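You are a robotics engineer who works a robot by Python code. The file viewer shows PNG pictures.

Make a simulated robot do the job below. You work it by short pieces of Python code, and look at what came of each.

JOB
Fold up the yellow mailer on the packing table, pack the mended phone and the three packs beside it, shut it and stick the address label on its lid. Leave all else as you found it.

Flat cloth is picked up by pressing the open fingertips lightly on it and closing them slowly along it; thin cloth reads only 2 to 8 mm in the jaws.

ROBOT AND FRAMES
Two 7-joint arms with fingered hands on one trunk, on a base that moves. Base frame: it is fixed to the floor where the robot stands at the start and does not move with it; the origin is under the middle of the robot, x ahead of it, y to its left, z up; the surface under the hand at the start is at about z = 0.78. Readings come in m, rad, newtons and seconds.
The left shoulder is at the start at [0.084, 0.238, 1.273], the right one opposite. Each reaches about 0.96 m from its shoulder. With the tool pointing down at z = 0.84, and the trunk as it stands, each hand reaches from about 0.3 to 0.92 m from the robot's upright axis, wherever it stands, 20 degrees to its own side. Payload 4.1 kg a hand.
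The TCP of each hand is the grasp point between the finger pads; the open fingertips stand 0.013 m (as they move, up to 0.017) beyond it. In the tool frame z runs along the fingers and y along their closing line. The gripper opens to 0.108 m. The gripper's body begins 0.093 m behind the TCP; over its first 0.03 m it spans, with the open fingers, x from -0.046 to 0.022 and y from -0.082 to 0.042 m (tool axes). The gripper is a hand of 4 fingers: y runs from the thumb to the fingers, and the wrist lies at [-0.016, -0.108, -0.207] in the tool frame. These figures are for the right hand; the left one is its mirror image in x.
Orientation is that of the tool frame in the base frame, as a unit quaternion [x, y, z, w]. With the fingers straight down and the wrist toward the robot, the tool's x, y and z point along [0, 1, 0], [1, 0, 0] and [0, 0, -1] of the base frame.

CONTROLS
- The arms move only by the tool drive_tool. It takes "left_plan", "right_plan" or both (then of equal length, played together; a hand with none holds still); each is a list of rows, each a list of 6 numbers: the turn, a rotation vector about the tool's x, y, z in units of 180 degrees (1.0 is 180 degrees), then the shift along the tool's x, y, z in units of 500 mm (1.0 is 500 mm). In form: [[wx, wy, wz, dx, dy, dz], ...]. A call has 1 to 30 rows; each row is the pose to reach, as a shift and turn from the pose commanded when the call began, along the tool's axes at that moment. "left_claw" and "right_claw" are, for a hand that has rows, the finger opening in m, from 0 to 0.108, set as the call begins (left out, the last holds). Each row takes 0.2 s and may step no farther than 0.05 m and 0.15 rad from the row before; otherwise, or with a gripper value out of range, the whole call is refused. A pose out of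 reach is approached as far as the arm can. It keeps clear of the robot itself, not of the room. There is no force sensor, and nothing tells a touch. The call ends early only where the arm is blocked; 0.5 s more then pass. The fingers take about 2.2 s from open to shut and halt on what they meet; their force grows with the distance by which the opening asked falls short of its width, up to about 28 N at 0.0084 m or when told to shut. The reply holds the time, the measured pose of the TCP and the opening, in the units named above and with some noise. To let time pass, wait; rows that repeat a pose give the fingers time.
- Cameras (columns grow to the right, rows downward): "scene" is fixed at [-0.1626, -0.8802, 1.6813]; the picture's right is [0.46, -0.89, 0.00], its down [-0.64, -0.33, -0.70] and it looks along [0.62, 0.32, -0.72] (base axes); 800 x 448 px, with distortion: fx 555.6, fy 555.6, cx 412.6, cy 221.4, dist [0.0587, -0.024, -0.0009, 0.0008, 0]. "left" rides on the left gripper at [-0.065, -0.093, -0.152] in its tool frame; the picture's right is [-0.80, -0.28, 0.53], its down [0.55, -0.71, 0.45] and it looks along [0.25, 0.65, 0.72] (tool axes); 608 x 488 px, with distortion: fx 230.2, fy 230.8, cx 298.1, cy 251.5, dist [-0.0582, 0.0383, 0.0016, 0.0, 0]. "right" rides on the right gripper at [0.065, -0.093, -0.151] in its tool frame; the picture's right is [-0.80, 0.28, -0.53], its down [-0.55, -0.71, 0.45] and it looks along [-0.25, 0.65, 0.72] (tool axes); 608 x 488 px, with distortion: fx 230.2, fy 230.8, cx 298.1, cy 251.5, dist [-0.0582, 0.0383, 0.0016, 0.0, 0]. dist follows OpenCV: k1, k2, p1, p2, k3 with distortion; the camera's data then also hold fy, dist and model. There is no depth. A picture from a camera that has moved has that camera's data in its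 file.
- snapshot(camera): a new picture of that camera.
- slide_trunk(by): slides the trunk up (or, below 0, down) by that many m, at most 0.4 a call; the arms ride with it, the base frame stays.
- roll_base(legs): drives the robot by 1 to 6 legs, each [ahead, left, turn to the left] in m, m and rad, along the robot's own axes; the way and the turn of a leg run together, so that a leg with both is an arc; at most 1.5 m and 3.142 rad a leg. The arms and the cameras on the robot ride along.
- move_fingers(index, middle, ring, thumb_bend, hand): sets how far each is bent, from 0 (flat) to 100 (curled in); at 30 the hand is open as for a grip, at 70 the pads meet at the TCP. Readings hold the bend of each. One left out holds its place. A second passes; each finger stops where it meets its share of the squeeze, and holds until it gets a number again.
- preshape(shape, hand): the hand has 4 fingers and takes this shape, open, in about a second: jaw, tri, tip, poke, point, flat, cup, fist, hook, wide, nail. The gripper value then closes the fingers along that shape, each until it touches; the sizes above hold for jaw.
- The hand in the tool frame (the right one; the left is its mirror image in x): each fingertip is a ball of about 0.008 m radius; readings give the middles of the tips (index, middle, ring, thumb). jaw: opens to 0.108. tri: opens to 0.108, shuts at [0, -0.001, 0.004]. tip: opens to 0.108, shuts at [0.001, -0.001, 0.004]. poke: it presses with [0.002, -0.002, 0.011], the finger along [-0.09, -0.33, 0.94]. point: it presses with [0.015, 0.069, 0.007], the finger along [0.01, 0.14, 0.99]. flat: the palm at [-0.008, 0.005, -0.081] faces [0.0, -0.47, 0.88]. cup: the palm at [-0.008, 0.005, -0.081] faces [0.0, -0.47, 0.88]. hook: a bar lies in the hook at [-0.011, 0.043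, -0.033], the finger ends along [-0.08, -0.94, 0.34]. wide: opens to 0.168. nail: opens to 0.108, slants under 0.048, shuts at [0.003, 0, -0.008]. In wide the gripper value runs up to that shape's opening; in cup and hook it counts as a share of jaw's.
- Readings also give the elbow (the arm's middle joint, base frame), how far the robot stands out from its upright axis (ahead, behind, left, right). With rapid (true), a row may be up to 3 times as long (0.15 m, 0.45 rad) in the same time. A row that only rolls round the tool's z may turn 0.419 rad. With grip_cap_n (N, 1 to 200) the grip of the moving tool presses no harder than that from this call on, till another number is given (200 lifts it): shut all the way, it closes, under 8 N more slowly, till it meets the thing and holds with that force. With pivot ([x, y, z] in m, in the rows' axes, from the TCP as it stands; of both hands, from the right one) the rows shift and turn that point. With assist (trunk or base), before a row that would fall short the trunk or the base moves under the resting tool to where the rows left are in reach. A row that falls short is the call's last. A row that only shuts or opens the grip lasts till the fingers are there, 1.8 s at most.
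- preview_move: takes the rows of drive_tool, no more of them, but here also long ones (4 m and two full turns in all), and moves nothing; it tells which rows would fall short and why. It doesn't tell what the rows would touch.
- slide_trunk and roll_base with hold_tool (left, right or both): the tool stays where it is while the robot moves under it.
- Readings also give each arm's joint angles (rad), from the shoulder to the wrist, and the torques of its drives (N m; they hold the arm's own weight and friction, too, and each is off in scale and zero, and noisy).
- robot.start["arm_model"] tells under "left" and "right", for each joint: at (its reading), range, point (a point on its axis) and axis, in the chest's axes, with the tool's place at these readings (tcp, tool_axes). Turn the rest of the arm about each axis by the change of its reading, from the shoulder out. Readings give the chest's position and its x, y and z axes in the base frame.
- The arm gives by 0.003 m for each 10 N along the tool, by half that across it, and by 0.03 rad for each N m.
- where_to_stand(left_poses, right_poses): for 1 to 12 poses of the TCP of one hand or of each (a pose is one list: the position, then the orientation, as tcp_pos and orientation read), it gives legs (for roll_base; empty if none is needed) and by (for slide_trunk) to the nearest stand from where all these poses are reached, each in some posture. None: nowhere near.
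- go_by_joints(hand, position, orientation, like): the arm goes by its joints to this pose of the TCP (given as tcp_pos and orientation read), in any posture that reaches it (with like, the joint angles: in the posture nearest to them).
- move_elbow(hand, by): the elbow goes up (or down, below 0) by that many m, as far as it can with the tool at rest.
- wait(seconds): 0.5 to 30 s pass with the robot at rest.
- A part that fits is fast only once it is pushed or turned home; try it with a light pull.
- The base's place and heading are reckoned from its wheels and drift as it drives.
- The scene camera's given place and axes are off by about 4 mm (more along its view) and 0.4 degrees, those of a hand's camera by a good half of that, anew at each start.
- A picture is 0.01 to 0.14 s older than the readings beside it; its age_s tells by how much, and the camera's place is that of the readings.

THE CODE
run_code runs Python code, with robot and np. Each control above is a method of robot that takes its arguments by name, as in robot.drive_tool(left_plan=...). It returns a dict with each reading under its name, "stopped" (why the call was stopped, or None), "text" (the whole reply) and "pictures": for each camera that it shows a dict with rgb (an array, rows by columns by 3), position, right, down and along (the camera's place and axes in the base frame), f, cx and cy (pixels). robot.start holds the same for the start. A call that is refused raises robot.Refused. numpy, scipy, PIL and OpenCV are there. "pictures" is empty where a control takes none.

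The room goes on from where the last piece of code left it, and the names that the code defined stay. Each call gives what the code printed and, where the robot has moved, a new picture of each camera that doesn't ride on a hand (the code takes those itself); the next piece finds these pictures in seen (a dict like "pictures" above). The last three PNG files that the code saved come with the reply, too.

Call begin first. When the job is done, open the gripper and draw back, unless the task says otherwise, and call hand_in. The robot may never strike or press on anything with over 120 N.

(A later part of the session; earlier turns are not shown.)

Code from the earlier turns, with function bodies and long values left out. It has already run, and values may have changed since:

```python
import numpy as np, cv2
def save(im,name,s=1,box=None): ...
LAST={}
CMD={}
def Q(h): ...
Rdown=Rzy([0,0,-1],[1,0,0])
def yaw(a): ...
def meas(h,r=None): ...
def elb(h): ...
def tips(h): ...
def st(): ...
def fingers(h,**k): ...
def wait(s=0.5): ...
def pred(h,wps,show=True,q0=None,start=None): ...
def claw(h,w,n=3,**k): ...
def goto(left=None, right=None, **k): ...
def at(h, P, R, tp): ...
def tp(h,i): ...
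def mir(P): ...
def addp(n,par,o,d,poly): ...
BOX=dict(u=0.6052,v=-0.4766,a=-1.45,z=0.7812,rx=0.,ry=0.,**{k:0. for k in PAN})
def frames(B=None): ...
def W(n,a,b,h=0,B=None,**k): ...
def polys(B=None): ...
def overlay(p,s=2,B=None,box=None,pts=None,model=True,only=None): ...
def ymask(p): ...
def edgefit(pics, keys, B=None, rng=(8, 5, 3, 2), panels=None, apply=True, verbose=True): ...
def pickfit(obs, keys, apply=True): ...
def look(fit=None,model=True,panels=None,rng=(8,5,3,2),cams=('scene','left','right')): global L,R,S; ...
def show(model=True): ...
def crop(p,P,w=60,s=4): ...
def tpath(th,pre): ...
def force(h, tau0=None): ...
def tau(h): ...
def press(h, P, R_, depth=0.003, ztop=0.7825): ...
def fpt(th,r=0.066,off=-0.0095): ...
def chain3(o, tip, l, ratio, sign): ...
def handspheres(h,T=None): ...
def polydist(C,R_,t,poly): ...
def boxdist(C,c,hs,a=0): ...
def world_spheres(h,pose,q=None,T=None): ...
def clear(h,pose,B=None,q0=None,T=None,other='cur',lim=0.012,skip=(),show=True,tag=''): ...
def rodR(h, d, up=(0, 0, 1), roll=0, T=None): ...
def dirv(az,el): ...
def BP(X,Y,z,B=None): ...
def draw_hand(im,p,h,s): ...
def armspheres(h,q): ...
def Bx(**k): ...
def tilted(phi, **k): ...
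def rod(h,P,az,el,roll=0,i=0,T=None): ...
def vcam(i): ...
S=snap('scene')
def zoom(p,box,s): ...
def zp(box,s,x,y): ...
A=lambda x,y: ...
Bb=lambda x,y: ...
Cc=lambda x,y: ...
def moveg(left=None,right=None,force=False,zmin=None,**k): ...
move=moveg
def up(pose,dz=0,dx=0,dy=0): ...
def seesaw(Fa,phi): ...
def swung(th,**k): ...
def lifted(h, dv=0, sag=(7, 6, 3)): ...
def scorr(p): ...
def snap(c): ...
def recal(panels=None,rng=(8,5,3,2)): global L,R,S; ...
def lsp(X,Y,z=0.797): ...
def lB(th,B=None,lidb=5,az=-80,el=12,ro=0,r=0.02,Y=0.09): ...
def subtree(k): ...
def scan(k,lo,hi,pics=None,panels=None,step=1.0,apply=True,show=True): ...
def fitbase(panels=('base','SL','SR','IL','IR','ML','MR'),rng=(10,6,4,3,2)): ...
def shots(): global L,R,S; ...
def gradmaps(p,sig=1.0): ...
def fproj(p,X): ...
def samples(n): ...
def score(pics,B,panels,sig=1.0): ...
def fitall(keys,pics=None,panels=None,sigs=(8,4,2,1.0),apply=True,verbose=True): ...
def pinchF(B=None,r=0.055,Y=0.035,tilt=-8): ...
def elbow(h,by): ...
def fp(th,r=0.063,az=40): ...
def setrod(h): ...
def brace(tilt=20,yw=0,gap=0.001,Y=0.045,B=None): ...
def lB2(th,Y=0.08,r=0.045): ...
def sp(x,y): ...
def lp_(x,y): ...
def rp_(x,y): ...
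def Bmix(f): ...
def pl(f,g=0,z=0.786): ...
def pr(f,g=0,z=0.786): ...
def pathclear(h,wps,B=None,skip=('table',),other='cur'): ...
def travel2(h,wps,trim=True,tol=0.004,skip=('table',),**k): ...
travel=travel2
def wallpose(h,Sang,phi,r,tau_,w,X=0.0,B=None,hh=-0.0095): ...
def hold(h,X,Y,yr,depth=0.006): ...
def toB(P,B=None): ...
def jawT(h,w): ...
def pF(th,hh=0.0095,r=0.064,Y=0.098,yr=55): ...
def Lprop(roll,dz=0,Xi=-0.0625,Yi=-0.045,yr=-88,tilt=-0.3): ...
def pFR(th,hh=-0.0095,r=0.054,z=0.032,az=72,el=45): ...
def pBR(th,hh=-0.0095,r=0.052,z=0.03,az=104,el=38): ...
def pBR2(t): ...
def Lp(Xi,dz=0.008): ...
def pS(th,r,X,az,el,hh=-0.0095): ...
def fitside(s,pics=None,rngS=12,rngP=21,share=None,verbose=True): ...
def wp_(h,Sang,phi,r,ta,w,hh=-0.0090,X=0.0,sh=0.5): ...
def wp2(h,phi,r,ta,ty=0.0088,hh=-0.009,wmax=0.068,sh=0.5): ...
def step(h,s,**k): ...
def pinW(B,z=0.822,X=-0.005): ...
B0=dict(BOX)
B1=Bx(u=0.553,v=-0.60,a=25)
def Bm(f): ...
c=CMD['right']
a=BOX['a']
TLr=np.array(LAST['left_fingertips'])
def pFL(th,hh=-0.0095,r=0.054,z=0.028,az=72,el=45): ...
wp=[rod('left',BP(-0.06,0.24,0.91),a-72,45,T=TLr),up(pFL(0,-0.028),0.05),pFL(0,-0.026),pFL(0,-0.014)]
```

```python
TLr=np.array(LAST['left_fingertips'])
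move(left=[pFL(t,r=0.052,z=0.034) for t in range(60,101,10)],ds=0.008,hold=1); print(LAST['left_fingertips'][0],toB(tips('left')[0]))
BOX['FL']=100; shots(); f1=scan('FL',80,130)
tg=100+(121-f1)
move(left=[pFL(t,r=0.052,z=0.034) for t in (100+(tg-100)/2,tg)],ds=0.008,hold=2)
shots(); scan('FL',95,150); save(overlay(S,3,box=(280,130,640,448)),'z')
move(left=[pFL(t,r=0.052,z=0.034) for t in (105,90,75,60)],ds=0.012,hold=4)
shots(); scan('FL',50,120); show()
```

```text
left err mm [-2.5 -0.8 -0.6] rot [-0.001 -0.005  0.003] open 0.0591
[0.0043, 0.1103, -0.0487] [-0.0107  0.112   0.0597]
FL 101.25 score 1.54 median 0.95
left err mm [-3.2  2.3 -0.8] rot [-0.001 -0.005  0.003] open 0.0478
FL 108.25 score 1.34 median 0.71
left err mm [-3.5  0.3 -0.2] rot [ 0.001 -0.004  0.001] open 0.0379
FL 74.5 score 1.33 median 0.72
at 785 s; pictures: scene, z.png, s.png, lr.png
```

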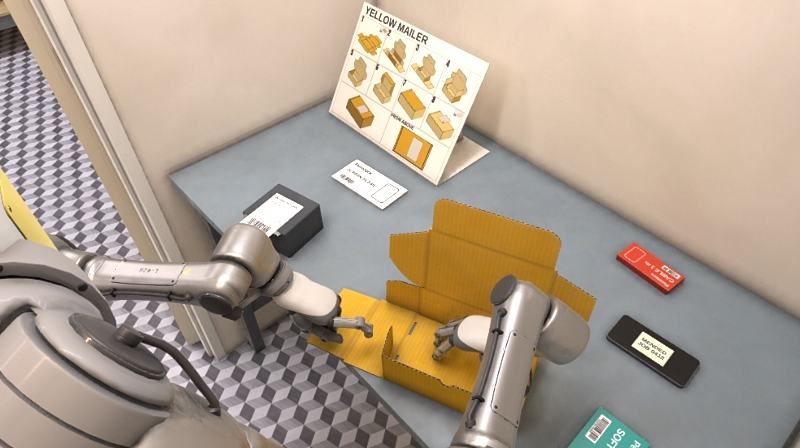

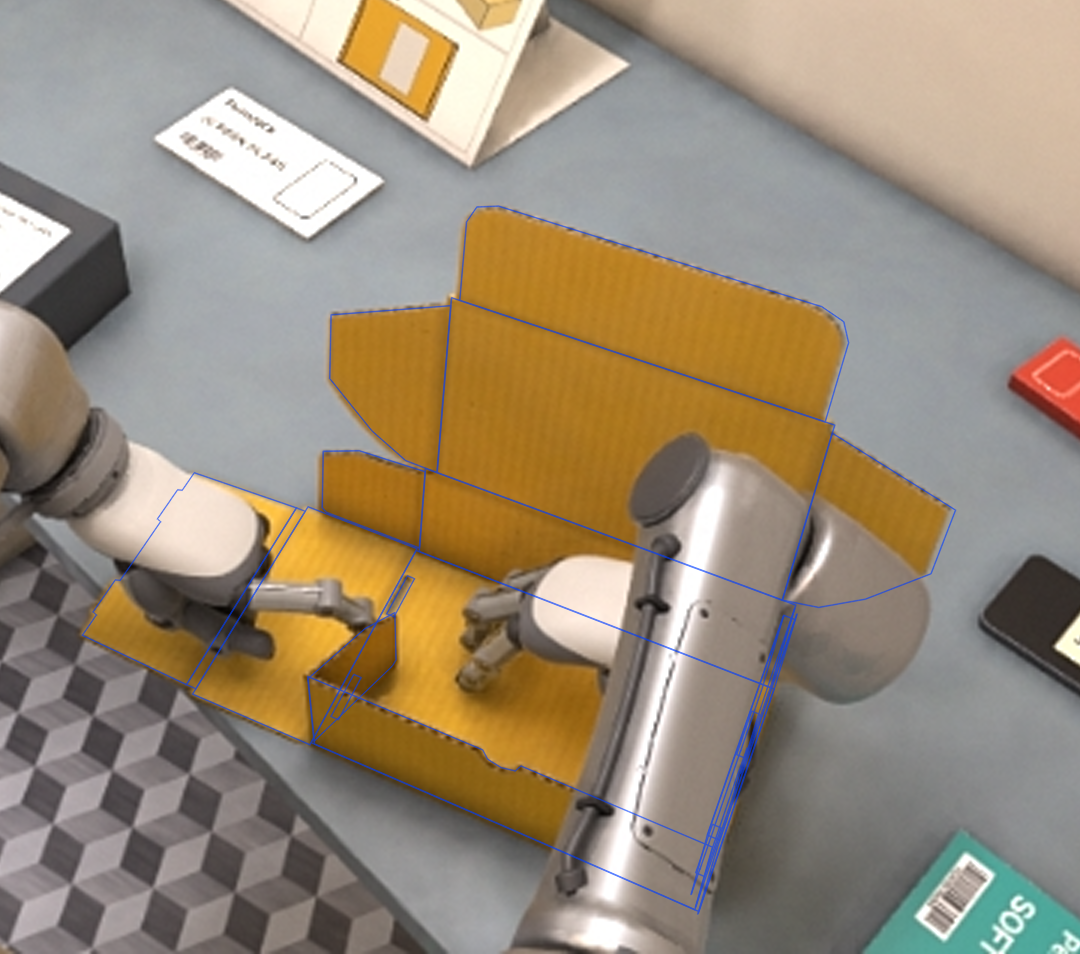

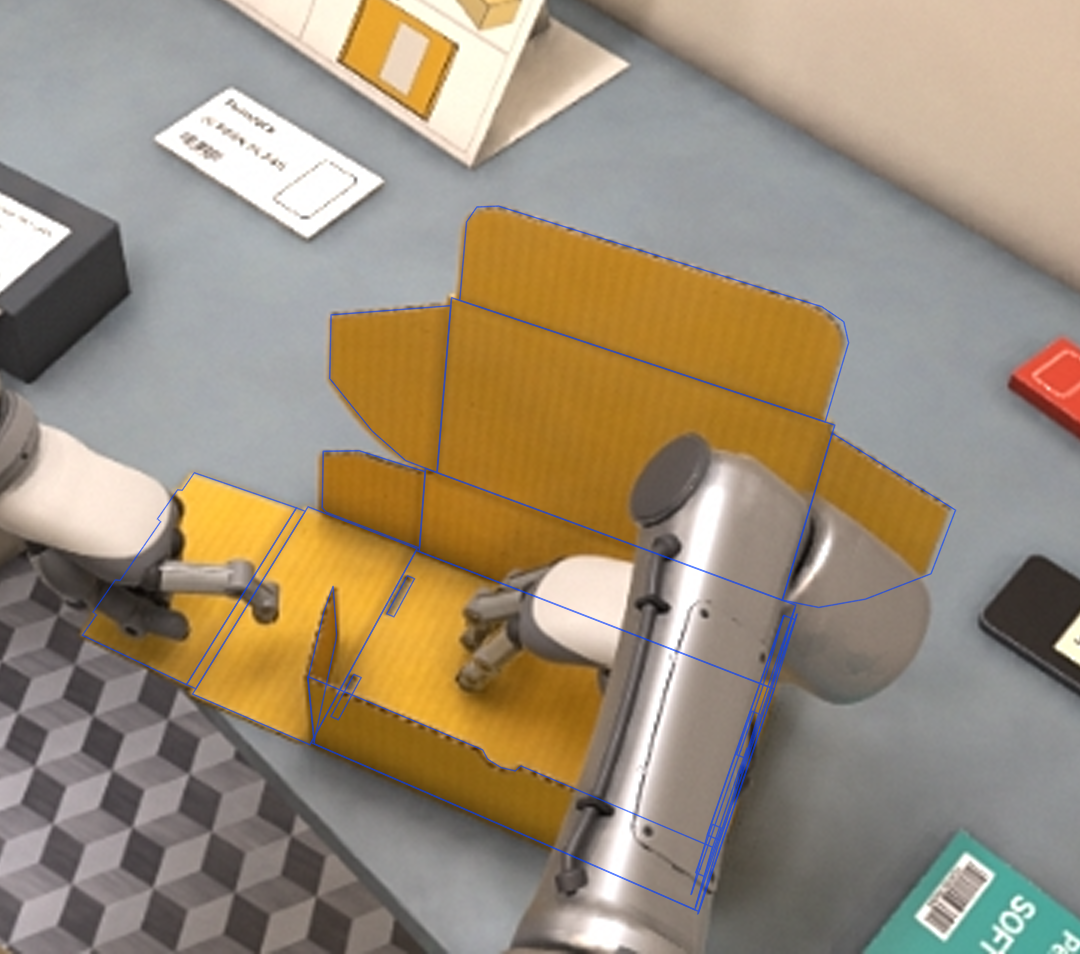

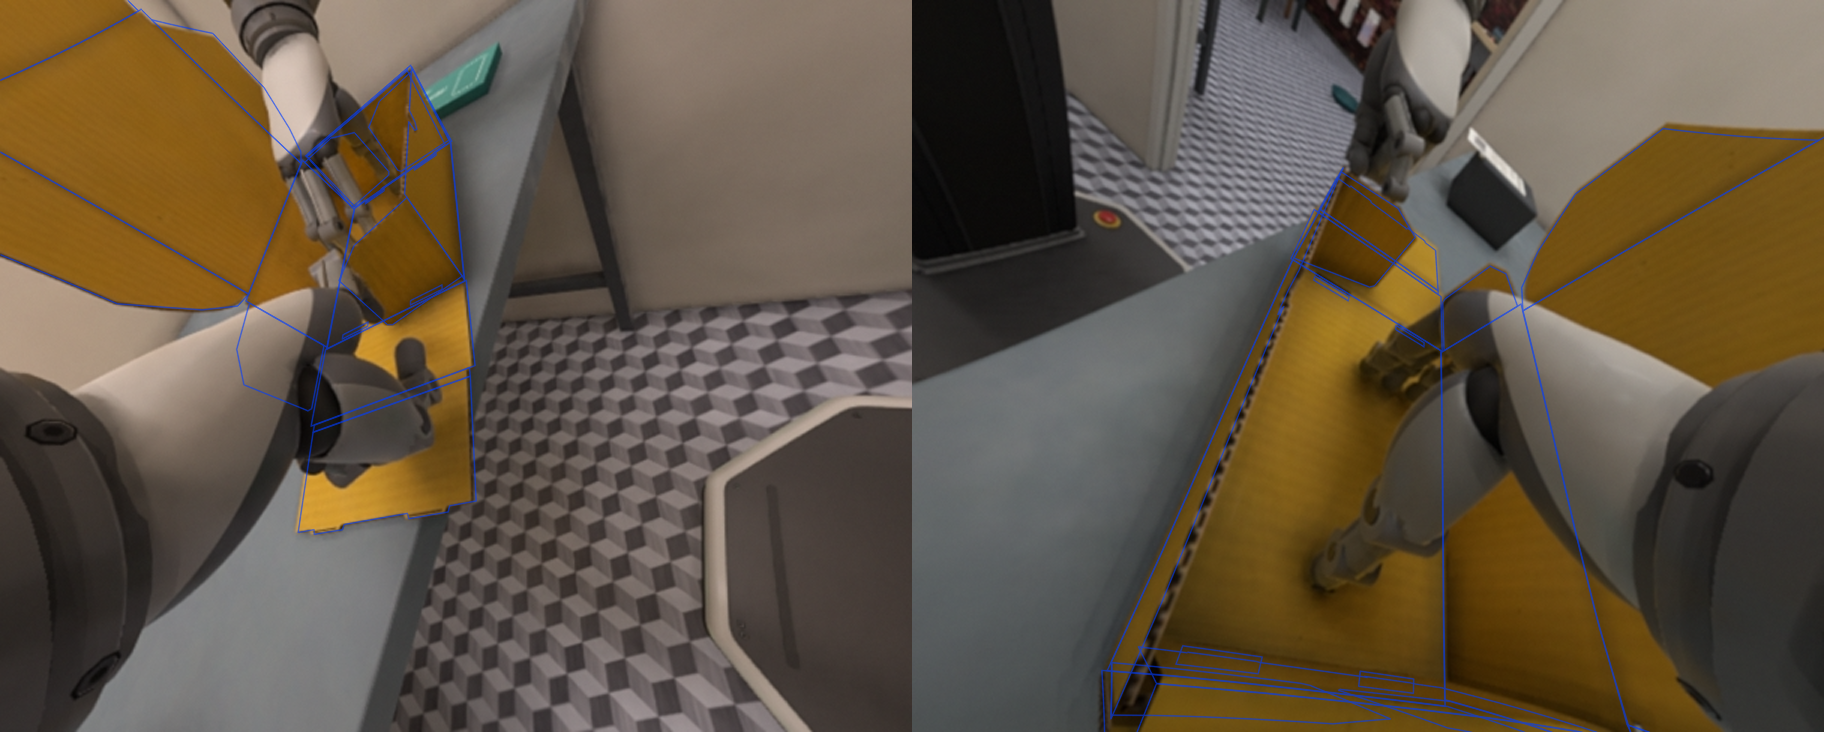

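```python
print(LAST['left_fingertips'][0],LAST['left_bend'])
c=CMD['left']; move(left=(c[0]-dirv(a-72,0)*0.035+[0,0,0.02],c[1]),quiet=True,grip_cap_n=200)
fingers('left',index=20); fingers('left',index=8); wait(1.0)
TLr=np.array(LAST['left_fingertips']); print(TLr,LAST['left_bend'])
def pFL(th,hh=-0.0095,r=0.052,z=0.034,az=85,el=36): return rod('left',W('FL',r,z,hh,FL=th),a-az,el,T=TLr)
for th in (75,124): clear('left',pFL(th),Bx(FL=th),lim=0.012)
travel('left',[pFL(74,-0.016)],tol=0.002)
move(left=[pFL(t) for t in range(75,106,10)],ds=0.008,hold=1); print(LAST['left_fingertips'][0],toB(tips('left')[0]))
BOX['FL']=103; shots(); f1=scan('FL',80,130); show()
```

```text
[0.0023, 0.0894, -0.0385] [9.0, 100.0, 100.0, 100.0]
[[-0.0107  0.0936 -0.0145]
 [ 0.0108 -0.0076 -0.0618]
 [ 0.0277 -0.0117 -0.0677]
 [-0.0135  0.0388 -0.0363]] [7.0, 100.0, 100.0, 100.0]
 left ik 0.000 marg 0.67 elb [ 0.15 -0.01  1.  ] | FL-indexD 1
 left ik 0.000 marg 0.75 elb [ 0.17 -0.05  0.99] | FL-indexD 0
left err mm [3.4 0.6 2.9] rot [-0.001  0.    -0.004] open 0.0496
[-0.012, 0.1025, -0.0257] [-0.0204  0.1054  0.0515]
FL 111.75 score 1.48 median 0.94
at 795 s; pictures: scene, s.png, lr.png
```

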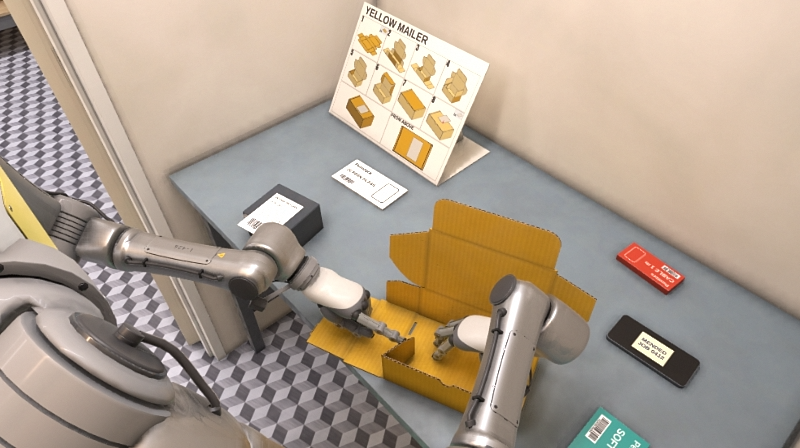

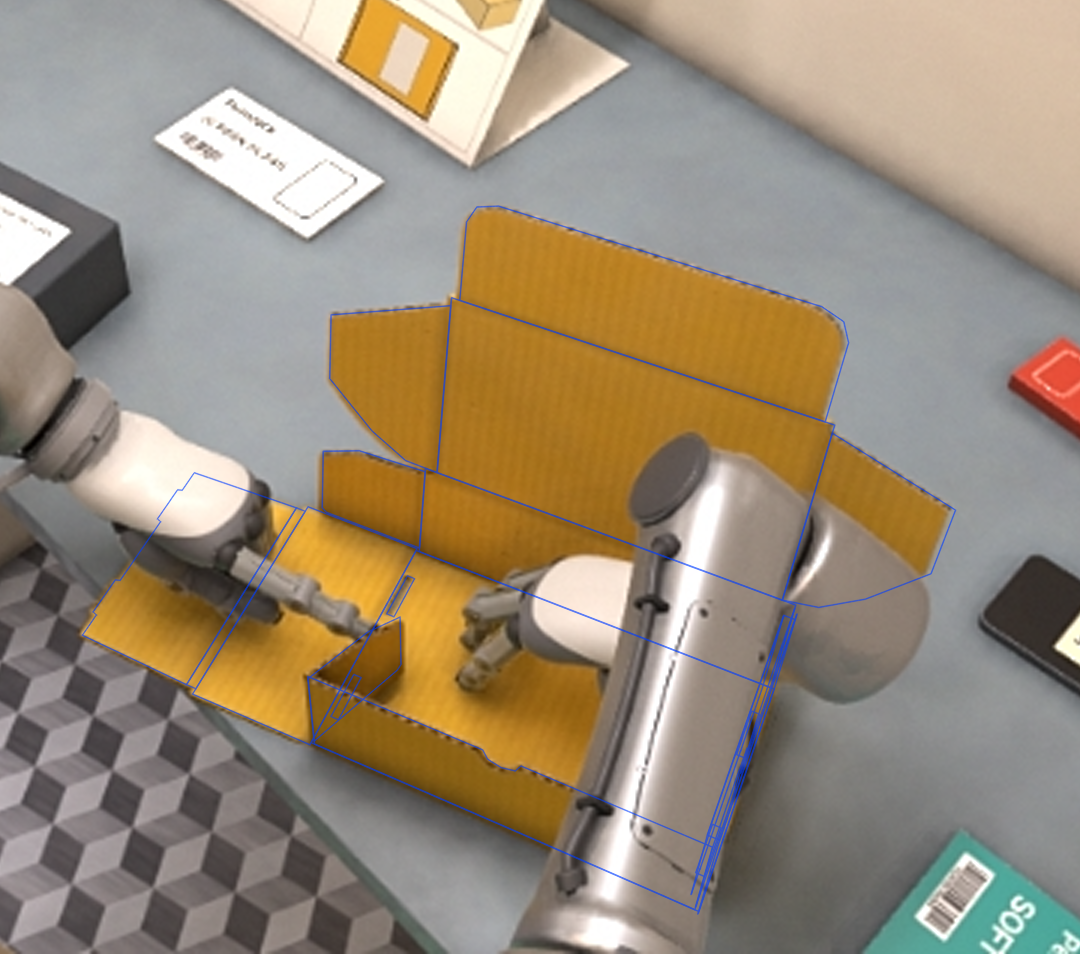

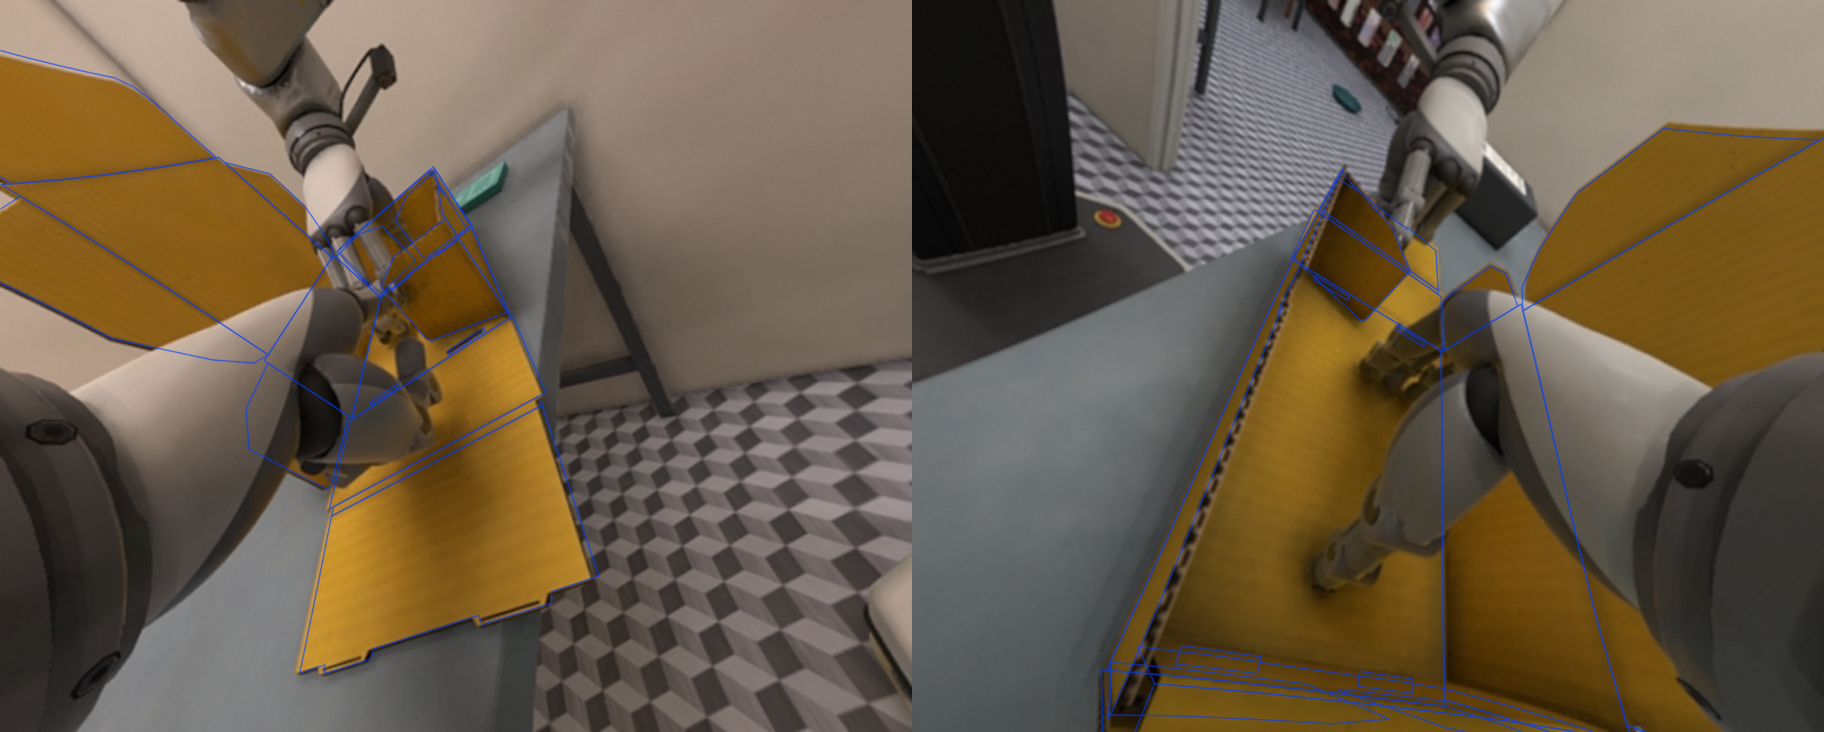

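```python
t=105
for i in range(3):
    t+=max(2,min(9,(122.5-f1)*0.9)); move(left=[pFL(t)],ds=0.006,hold=1,quiet=True)
    BOX['FL']=f1+6; shots(); f1=scan('FL',95,145); print(t,LAST['left_fingertips'][0],toB(tips('left')[0]))
    if f1>120.5: break
move(left=[pFL(t) for t in (100,85,70,58)],ds=0.012,hold=4)
shots(); scan('FL',50,120); show()
```

```text
FL 119.25 score 1.47 median 1.02
114 [-0.012, 0.1025, -0.0257] [-0.0217  0.0975  0.0511]
FL 123.5 score 1.60 median 0.94
116.925 [-0.012, 0.1025, -0.0257] [-0.0217  0.0939  0.0513]
left err mm [ 2.5 -0.   1. ] rot [-0.001  0.    -0.004] open 0.0506
FL 88.5 score 1.37 median 0.85
at 799 s; pictures: scene, s.png, lr.png
```

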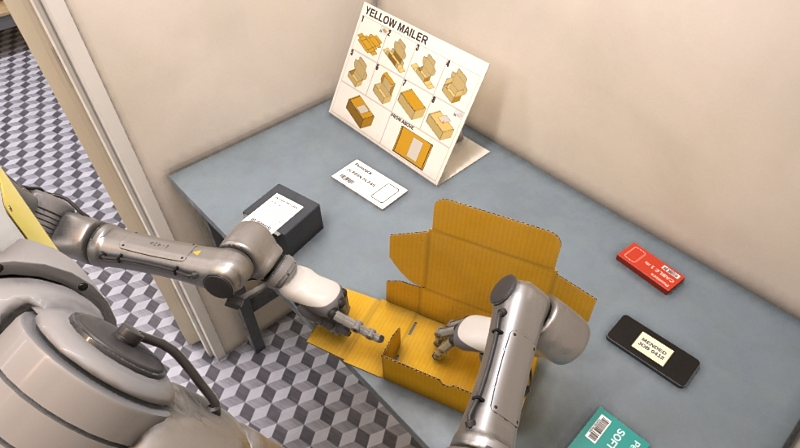

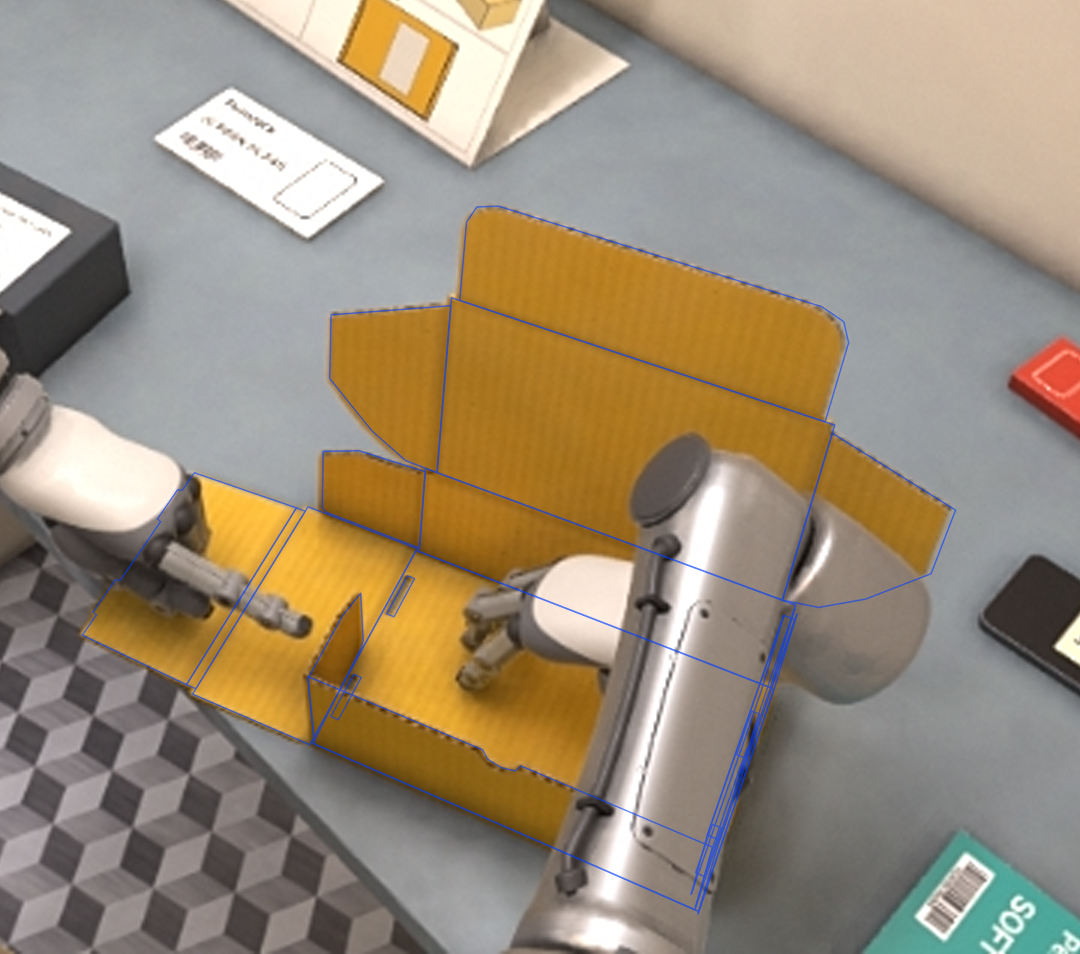

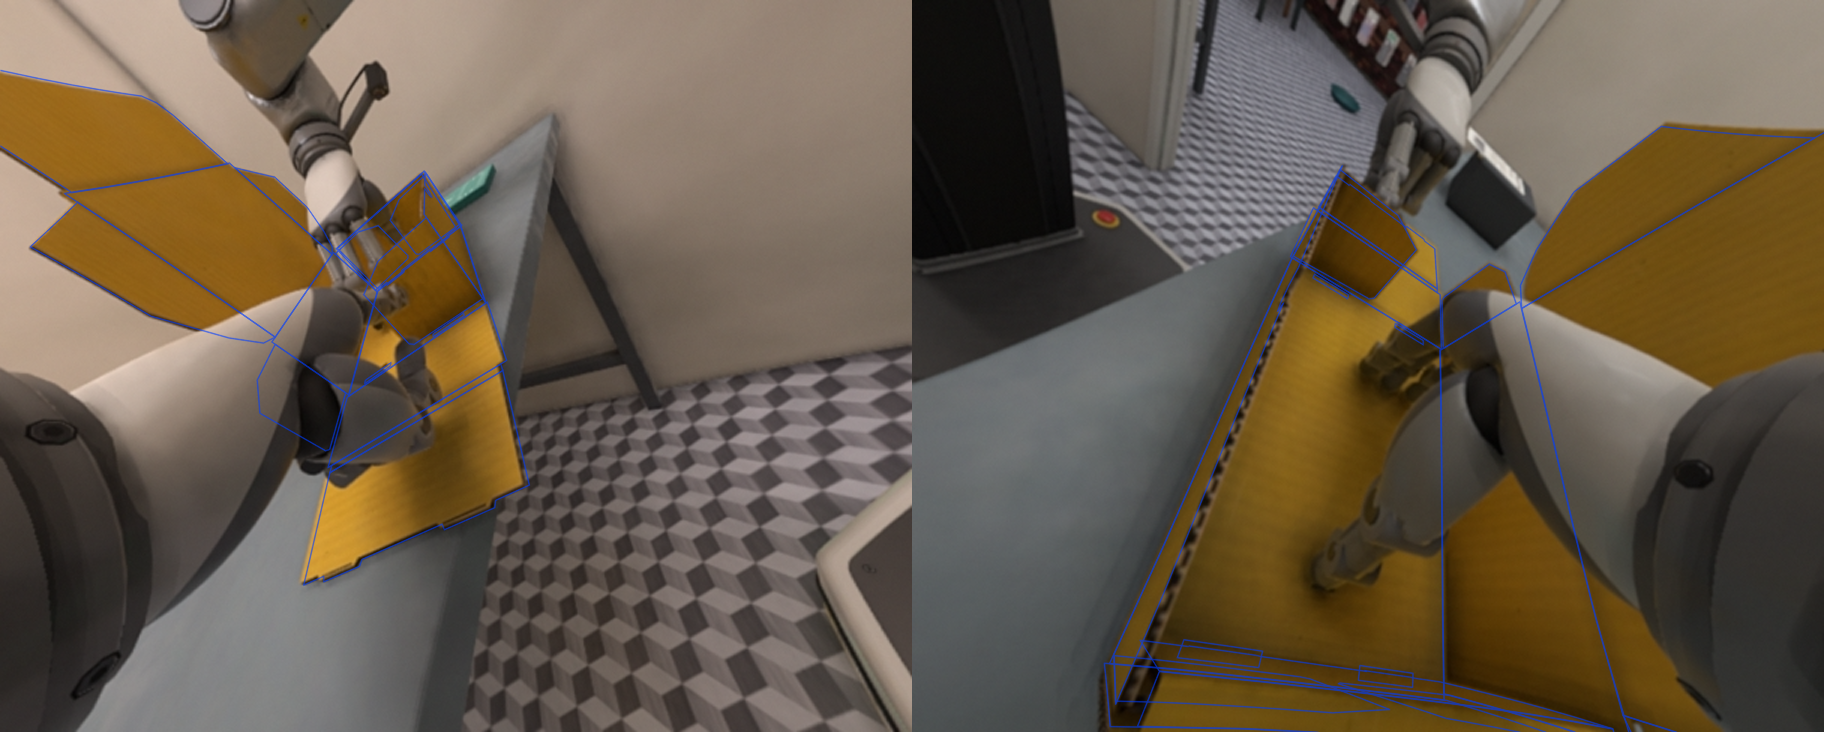

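```python
travel('left',[rod('left',BP(-0.01,0.225,0.845),a-90,38)],trim=False,tol=0.002)
fingers('left',index=20); fingers('left',index=8); wait(0.5)
TLr=np.array(LAST['left_fingertips']); print(TLr[0])
def pBL(th,hh=-0.0095,r=0.052,z=0.027,az=104,el=36): return rod('left',W('BL',r,-z,hh,BL=th),a-az,el,T=TLr)
def pBL2(t): 
    f=np.clip((t-50)/50,0,1); return pBL(t,az=104-16*f,el=36-4*f)
for th in (0,30,60,100,124): clear('left',pBL2(th),Bx(BL=th),lim=0.02)
w1=rod('left',BP(0.10,0.222,0.832),a-103,37,T=TLr)
wp=[w1,pBL(0,-0.022),pBL(0,-0.015)]
print(pathclear('left',wp))
travel('left',wp); print(toB(tips('left')[0]))
move(left=[pBL(t) for t in range(0,51,10)],ds=0.007,hold=1); print(LAST['left_fingertips'][0])
BOX['BL']=45; shots(); fitall(['u','v','a'],panels=['base','SL','IL','F','FL'],sigs=(2,1.0)); scan('B',75,100,panels=['B','lid','T','DR','DL']); scan('BL',10,90); show()
```

```text
[-0.0119  0.0934 -0.0153]
 left ik 0.000 marg 1.04 elb [0.33 0.01 1.11] | BL-indexM 0, table-thumbM 12, disp-j6 19, SL-indexD 19
 left ik 0.000 marg 0.99 elb [0.31 0.02 1.1 ] | BL-indexD 1, IL-thumbM 13, table-thumbM 15, SL-indexD 20
 left ik 0.000 marg 0.90 elb [0.29 0.02 1.09] | BL-indexD 0, IL-thumbM 14, table-thumbM 16
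 left ik 0.000 marg 0.84 elb [ 0.22 -0.01  1.02] | BL-indexD 1, SL-thumbM 10, ML-thumbM 10, IL-thumbM 12, table-thumbM 12
 left ik 0.000 marg 0.85 elb [ 0.23 -0.03  1.02] | BL-indexD 1, SL-thumbM 10, table-thumbM 12, ML-thumbM 14, IL-thumbM 16, other:ringM-indexD 36
(np.float64(0.005976177494895685), 'BL', 'indexM', array([ 0.578, -0.325,  0.766]))
[0.0932 0.1691 0.026 ]
left err mm [1.1 1.3 0.2] rot [-0.005  0.002  0.002] open 0.0423
[-0.0158, 0.0922, -0.0144]
{'u': 0.5486, 'v': -0.599, 'a': 20.0} score 1.68
B 86.25 score 1.26 median 0.25
BL 48.5 score 1.65 median 0.89
at 812 s; pictures: scene, s.png, lr.png
```

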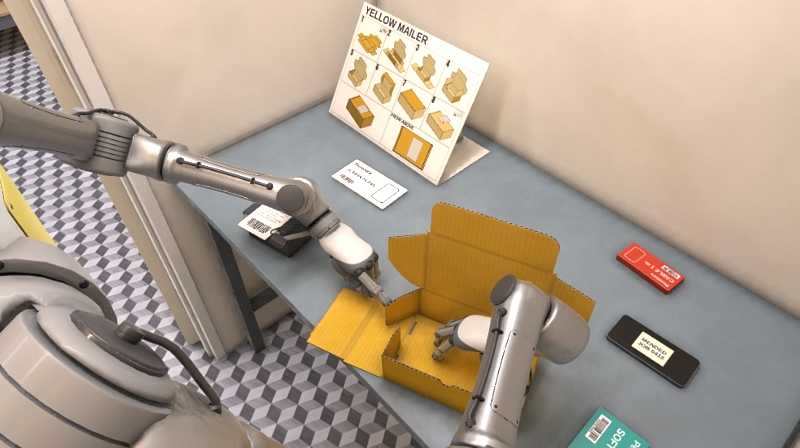

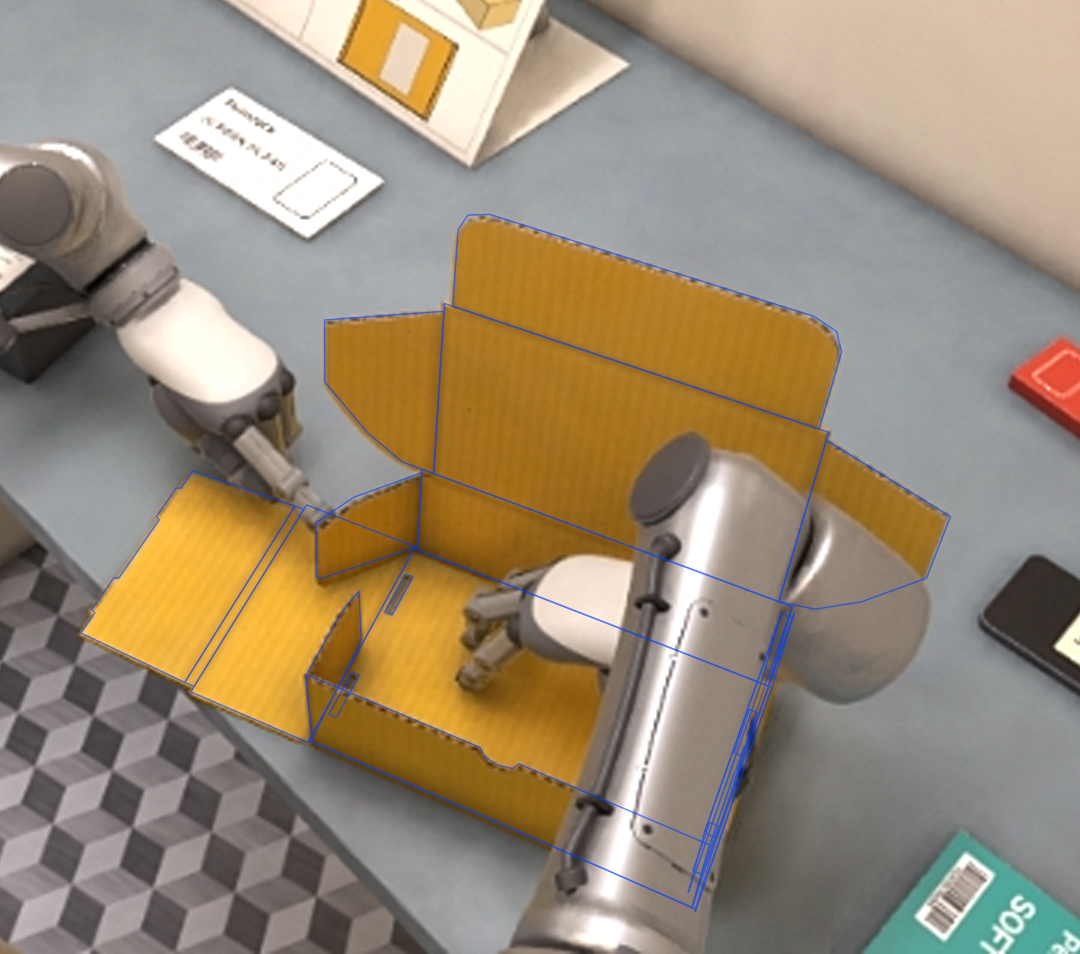

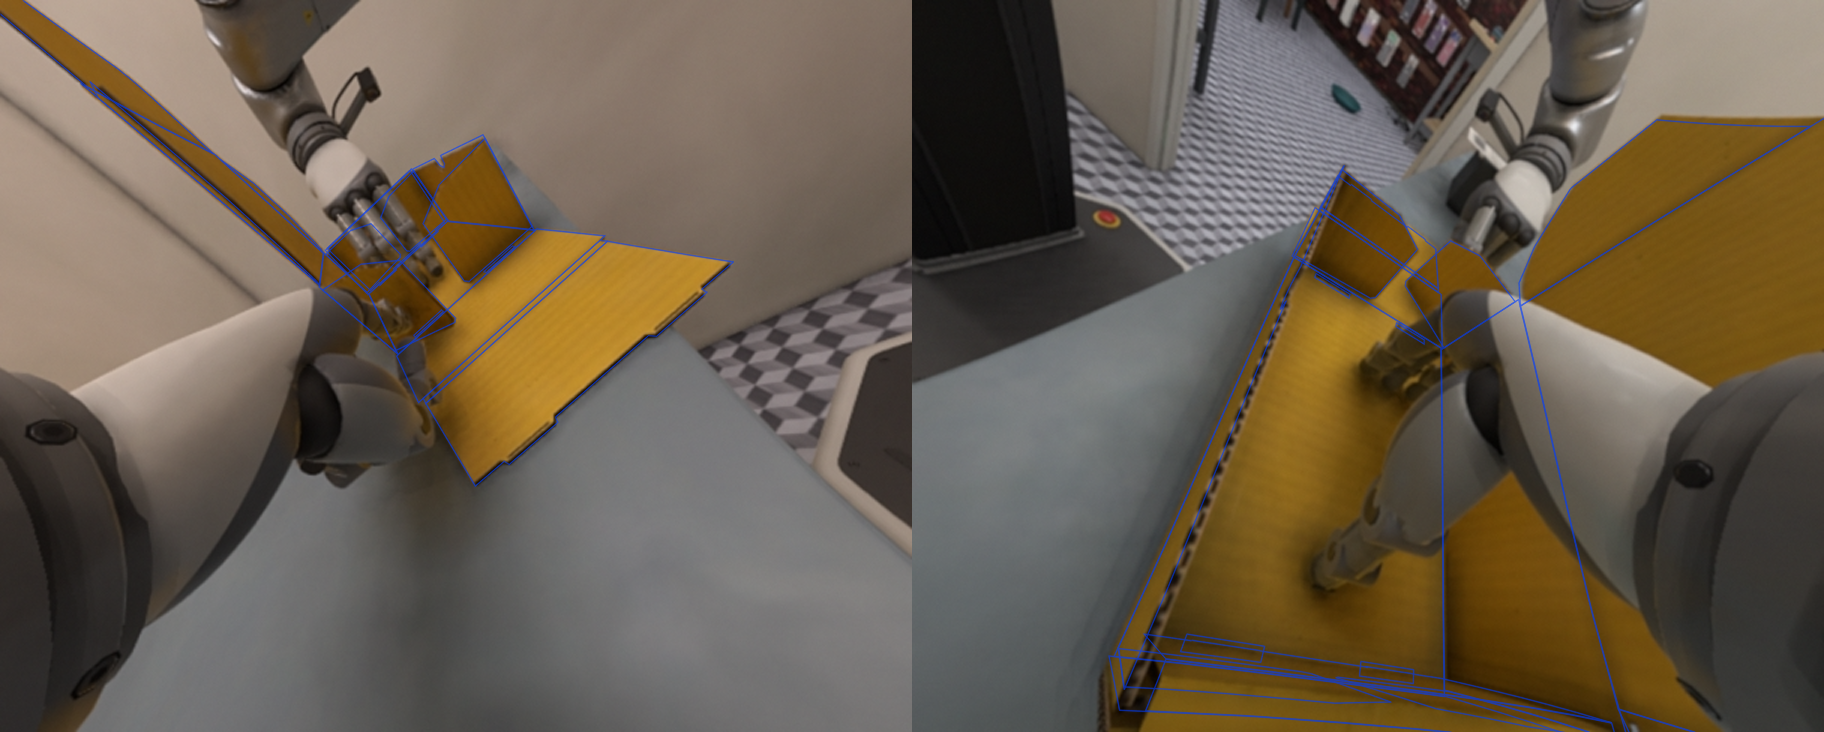

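```python
BOX['B']=85.3
move(left=[pBL2(t) for t in range(55,106,10)],ds=0.008,hold=1); print(LAST['left_fingertips'][0],toB(tips('left')[0]))
BOX['BL']=105; shots(); scan('B',75,100,panels=['B','lid','T','DR','DL']); f1=scan('BL',80,130); t=105
for i in range(4):
    t+=max(2,min(9,(122-f1)*0.9)); move(left=[pBL2(t)],ds=0.006,hold=1,quiet=True)
    BOX['BL']=f1+6; shots(); f1=scan('BL',95,145); print(t,LAST['left_fingertips'][0],toB(tips('left')[0]))
    if f1>120: break
save(overlay(S,3,box=(280,130,640,448)),'z')
move(left=[pBL2(t) for t in (100,85,70,60)],ds=0.012,hold=4)
shots(); scan('B',75,100,panels=['B','lid','T','DR','DL']); scan('BL',50,120); scan('FL',70,110); show()
```

```text
left err mm [1.9 1.4 0. ] rot [-0.003  0.003  0.002] open 0.0489
[-0.0128, 0.1021, -0.0244] [0.0261 0.1071 0.0429]
B 84.5 score 1.16 median 0.26
BL 109.0 score 1.68 median 0.88
BL 120.25 score 1.33 median 0.95
114 [-0.0095, 0.1022, -0.0246] [0.0298 0.0995 0.0444]
left err mm [0.2 0.  1.1] rot [-0.007  0.004  0.004] open 0.05
B 84.5 score 1.29 median 0.23
BL 76.5 score 1.87 median 1.01
FL 91.0 score 1.29 median 0.92
at 819 s; pictures: scene, z.png, s.png, lr.png
```

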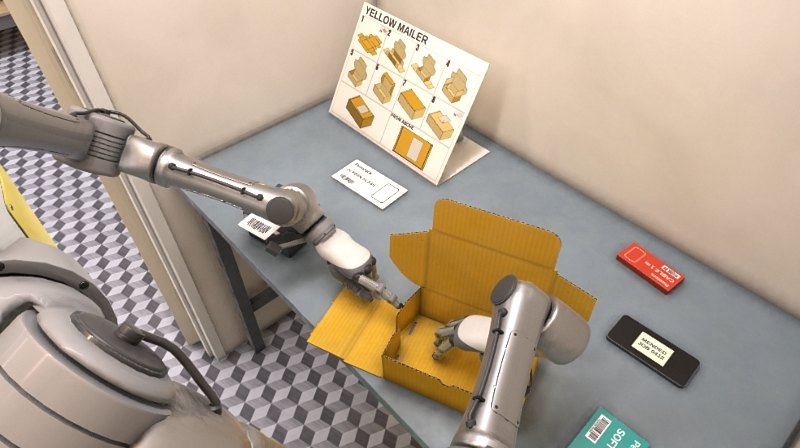

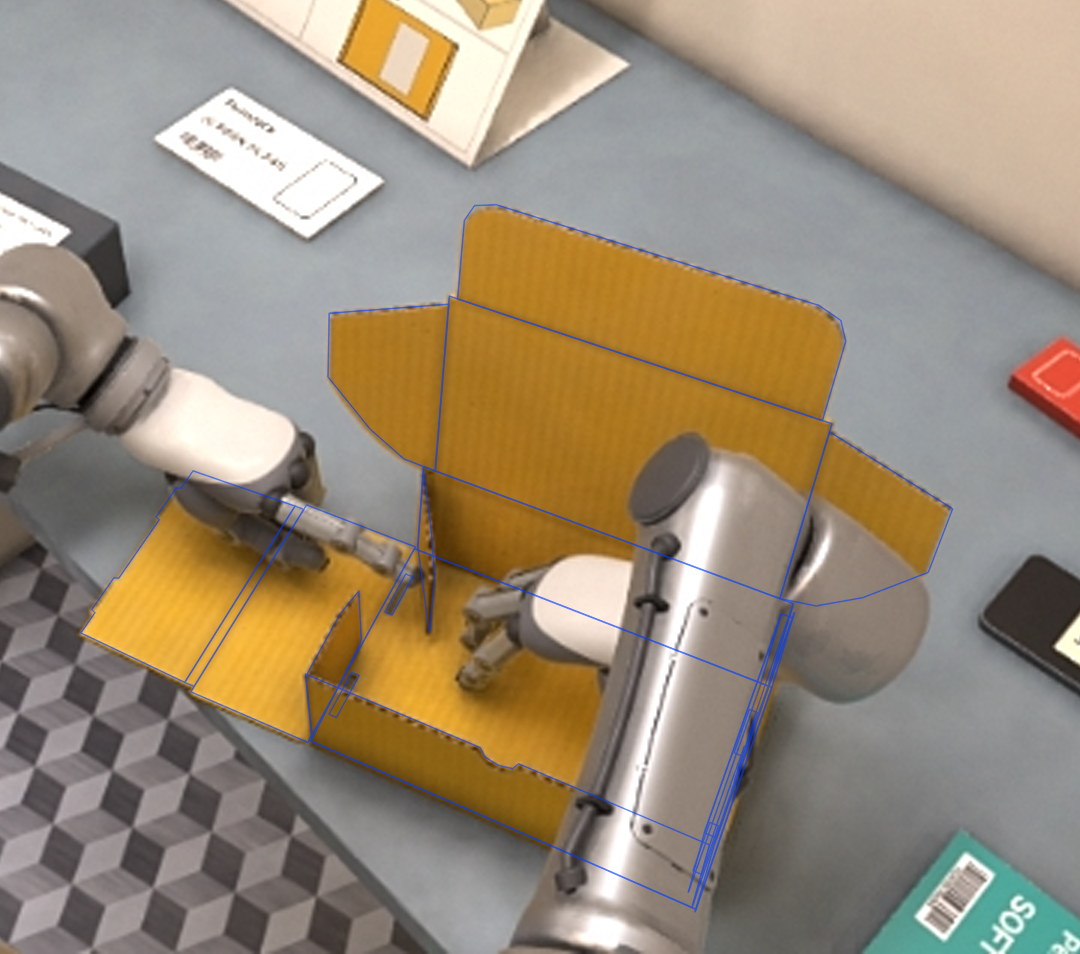

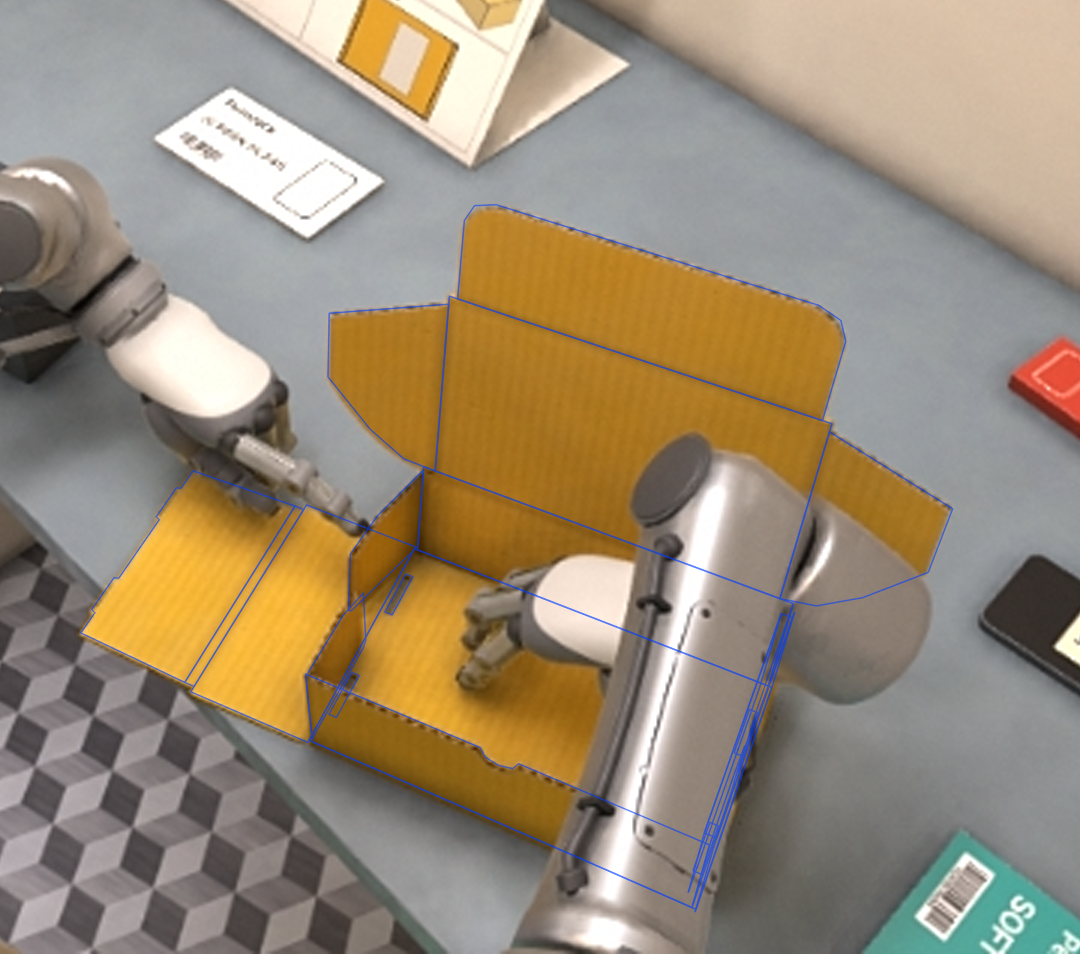

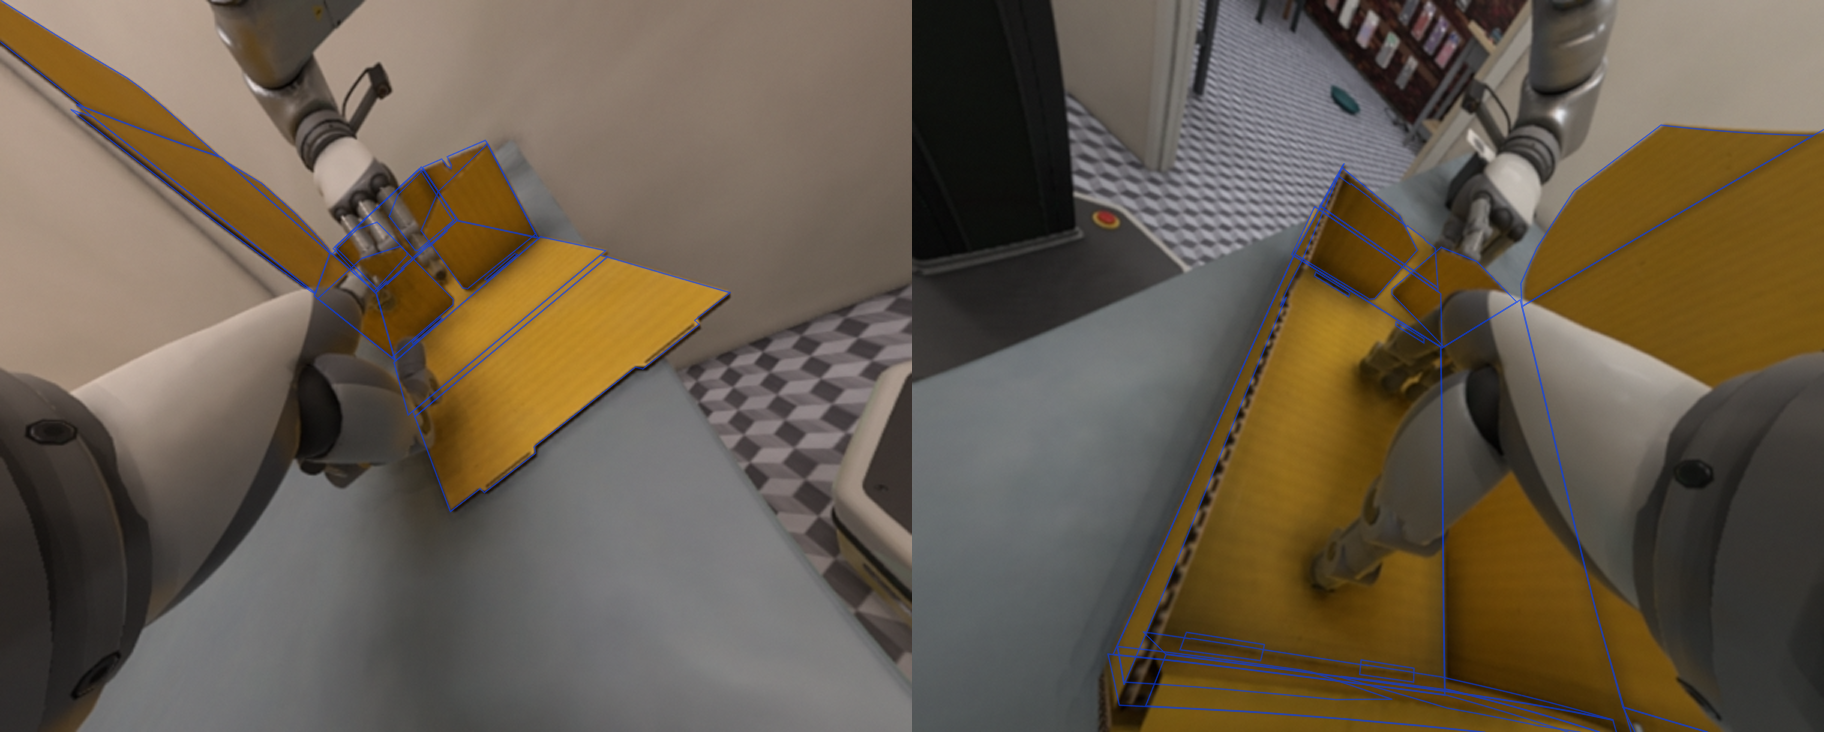

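```python
clear('right',meas('right'),Bx(BL=130),lim=0.02)
move(left=[pBL2(t) for t in (75,90,105,114,121)],ds=0.009,hold=2,quiet=True)
BOX['BL']=127; shots(); f1=scan('BL',105,145); print(LAST['left_fingertips'][0],toB(tips('left')[0])); wait(3)
move(left=[pBL2(t) for t in (100,85,70,62)],ds=0.012,hold=5)
shots(); scan('BL',50,120); show()
```

```text
right ik 0.000 marg 0.57 elb [ 0.26 -0.8   1.05] | base-middleD -0, table-middleD 2, BL-middleD 19
BL 121.75 score 1.06 median 0.90
[-0.0002, 0.1027, -0.0325] [0.0409 0.0963 0.0524]
left err mm [0.6 0.2 0.3] rot [0.001 0.007 0.007] open 0.0516
BL 98.75 score 1.65 median 0.65
at 827 s; pictures: scene, s.png, lr.png
```

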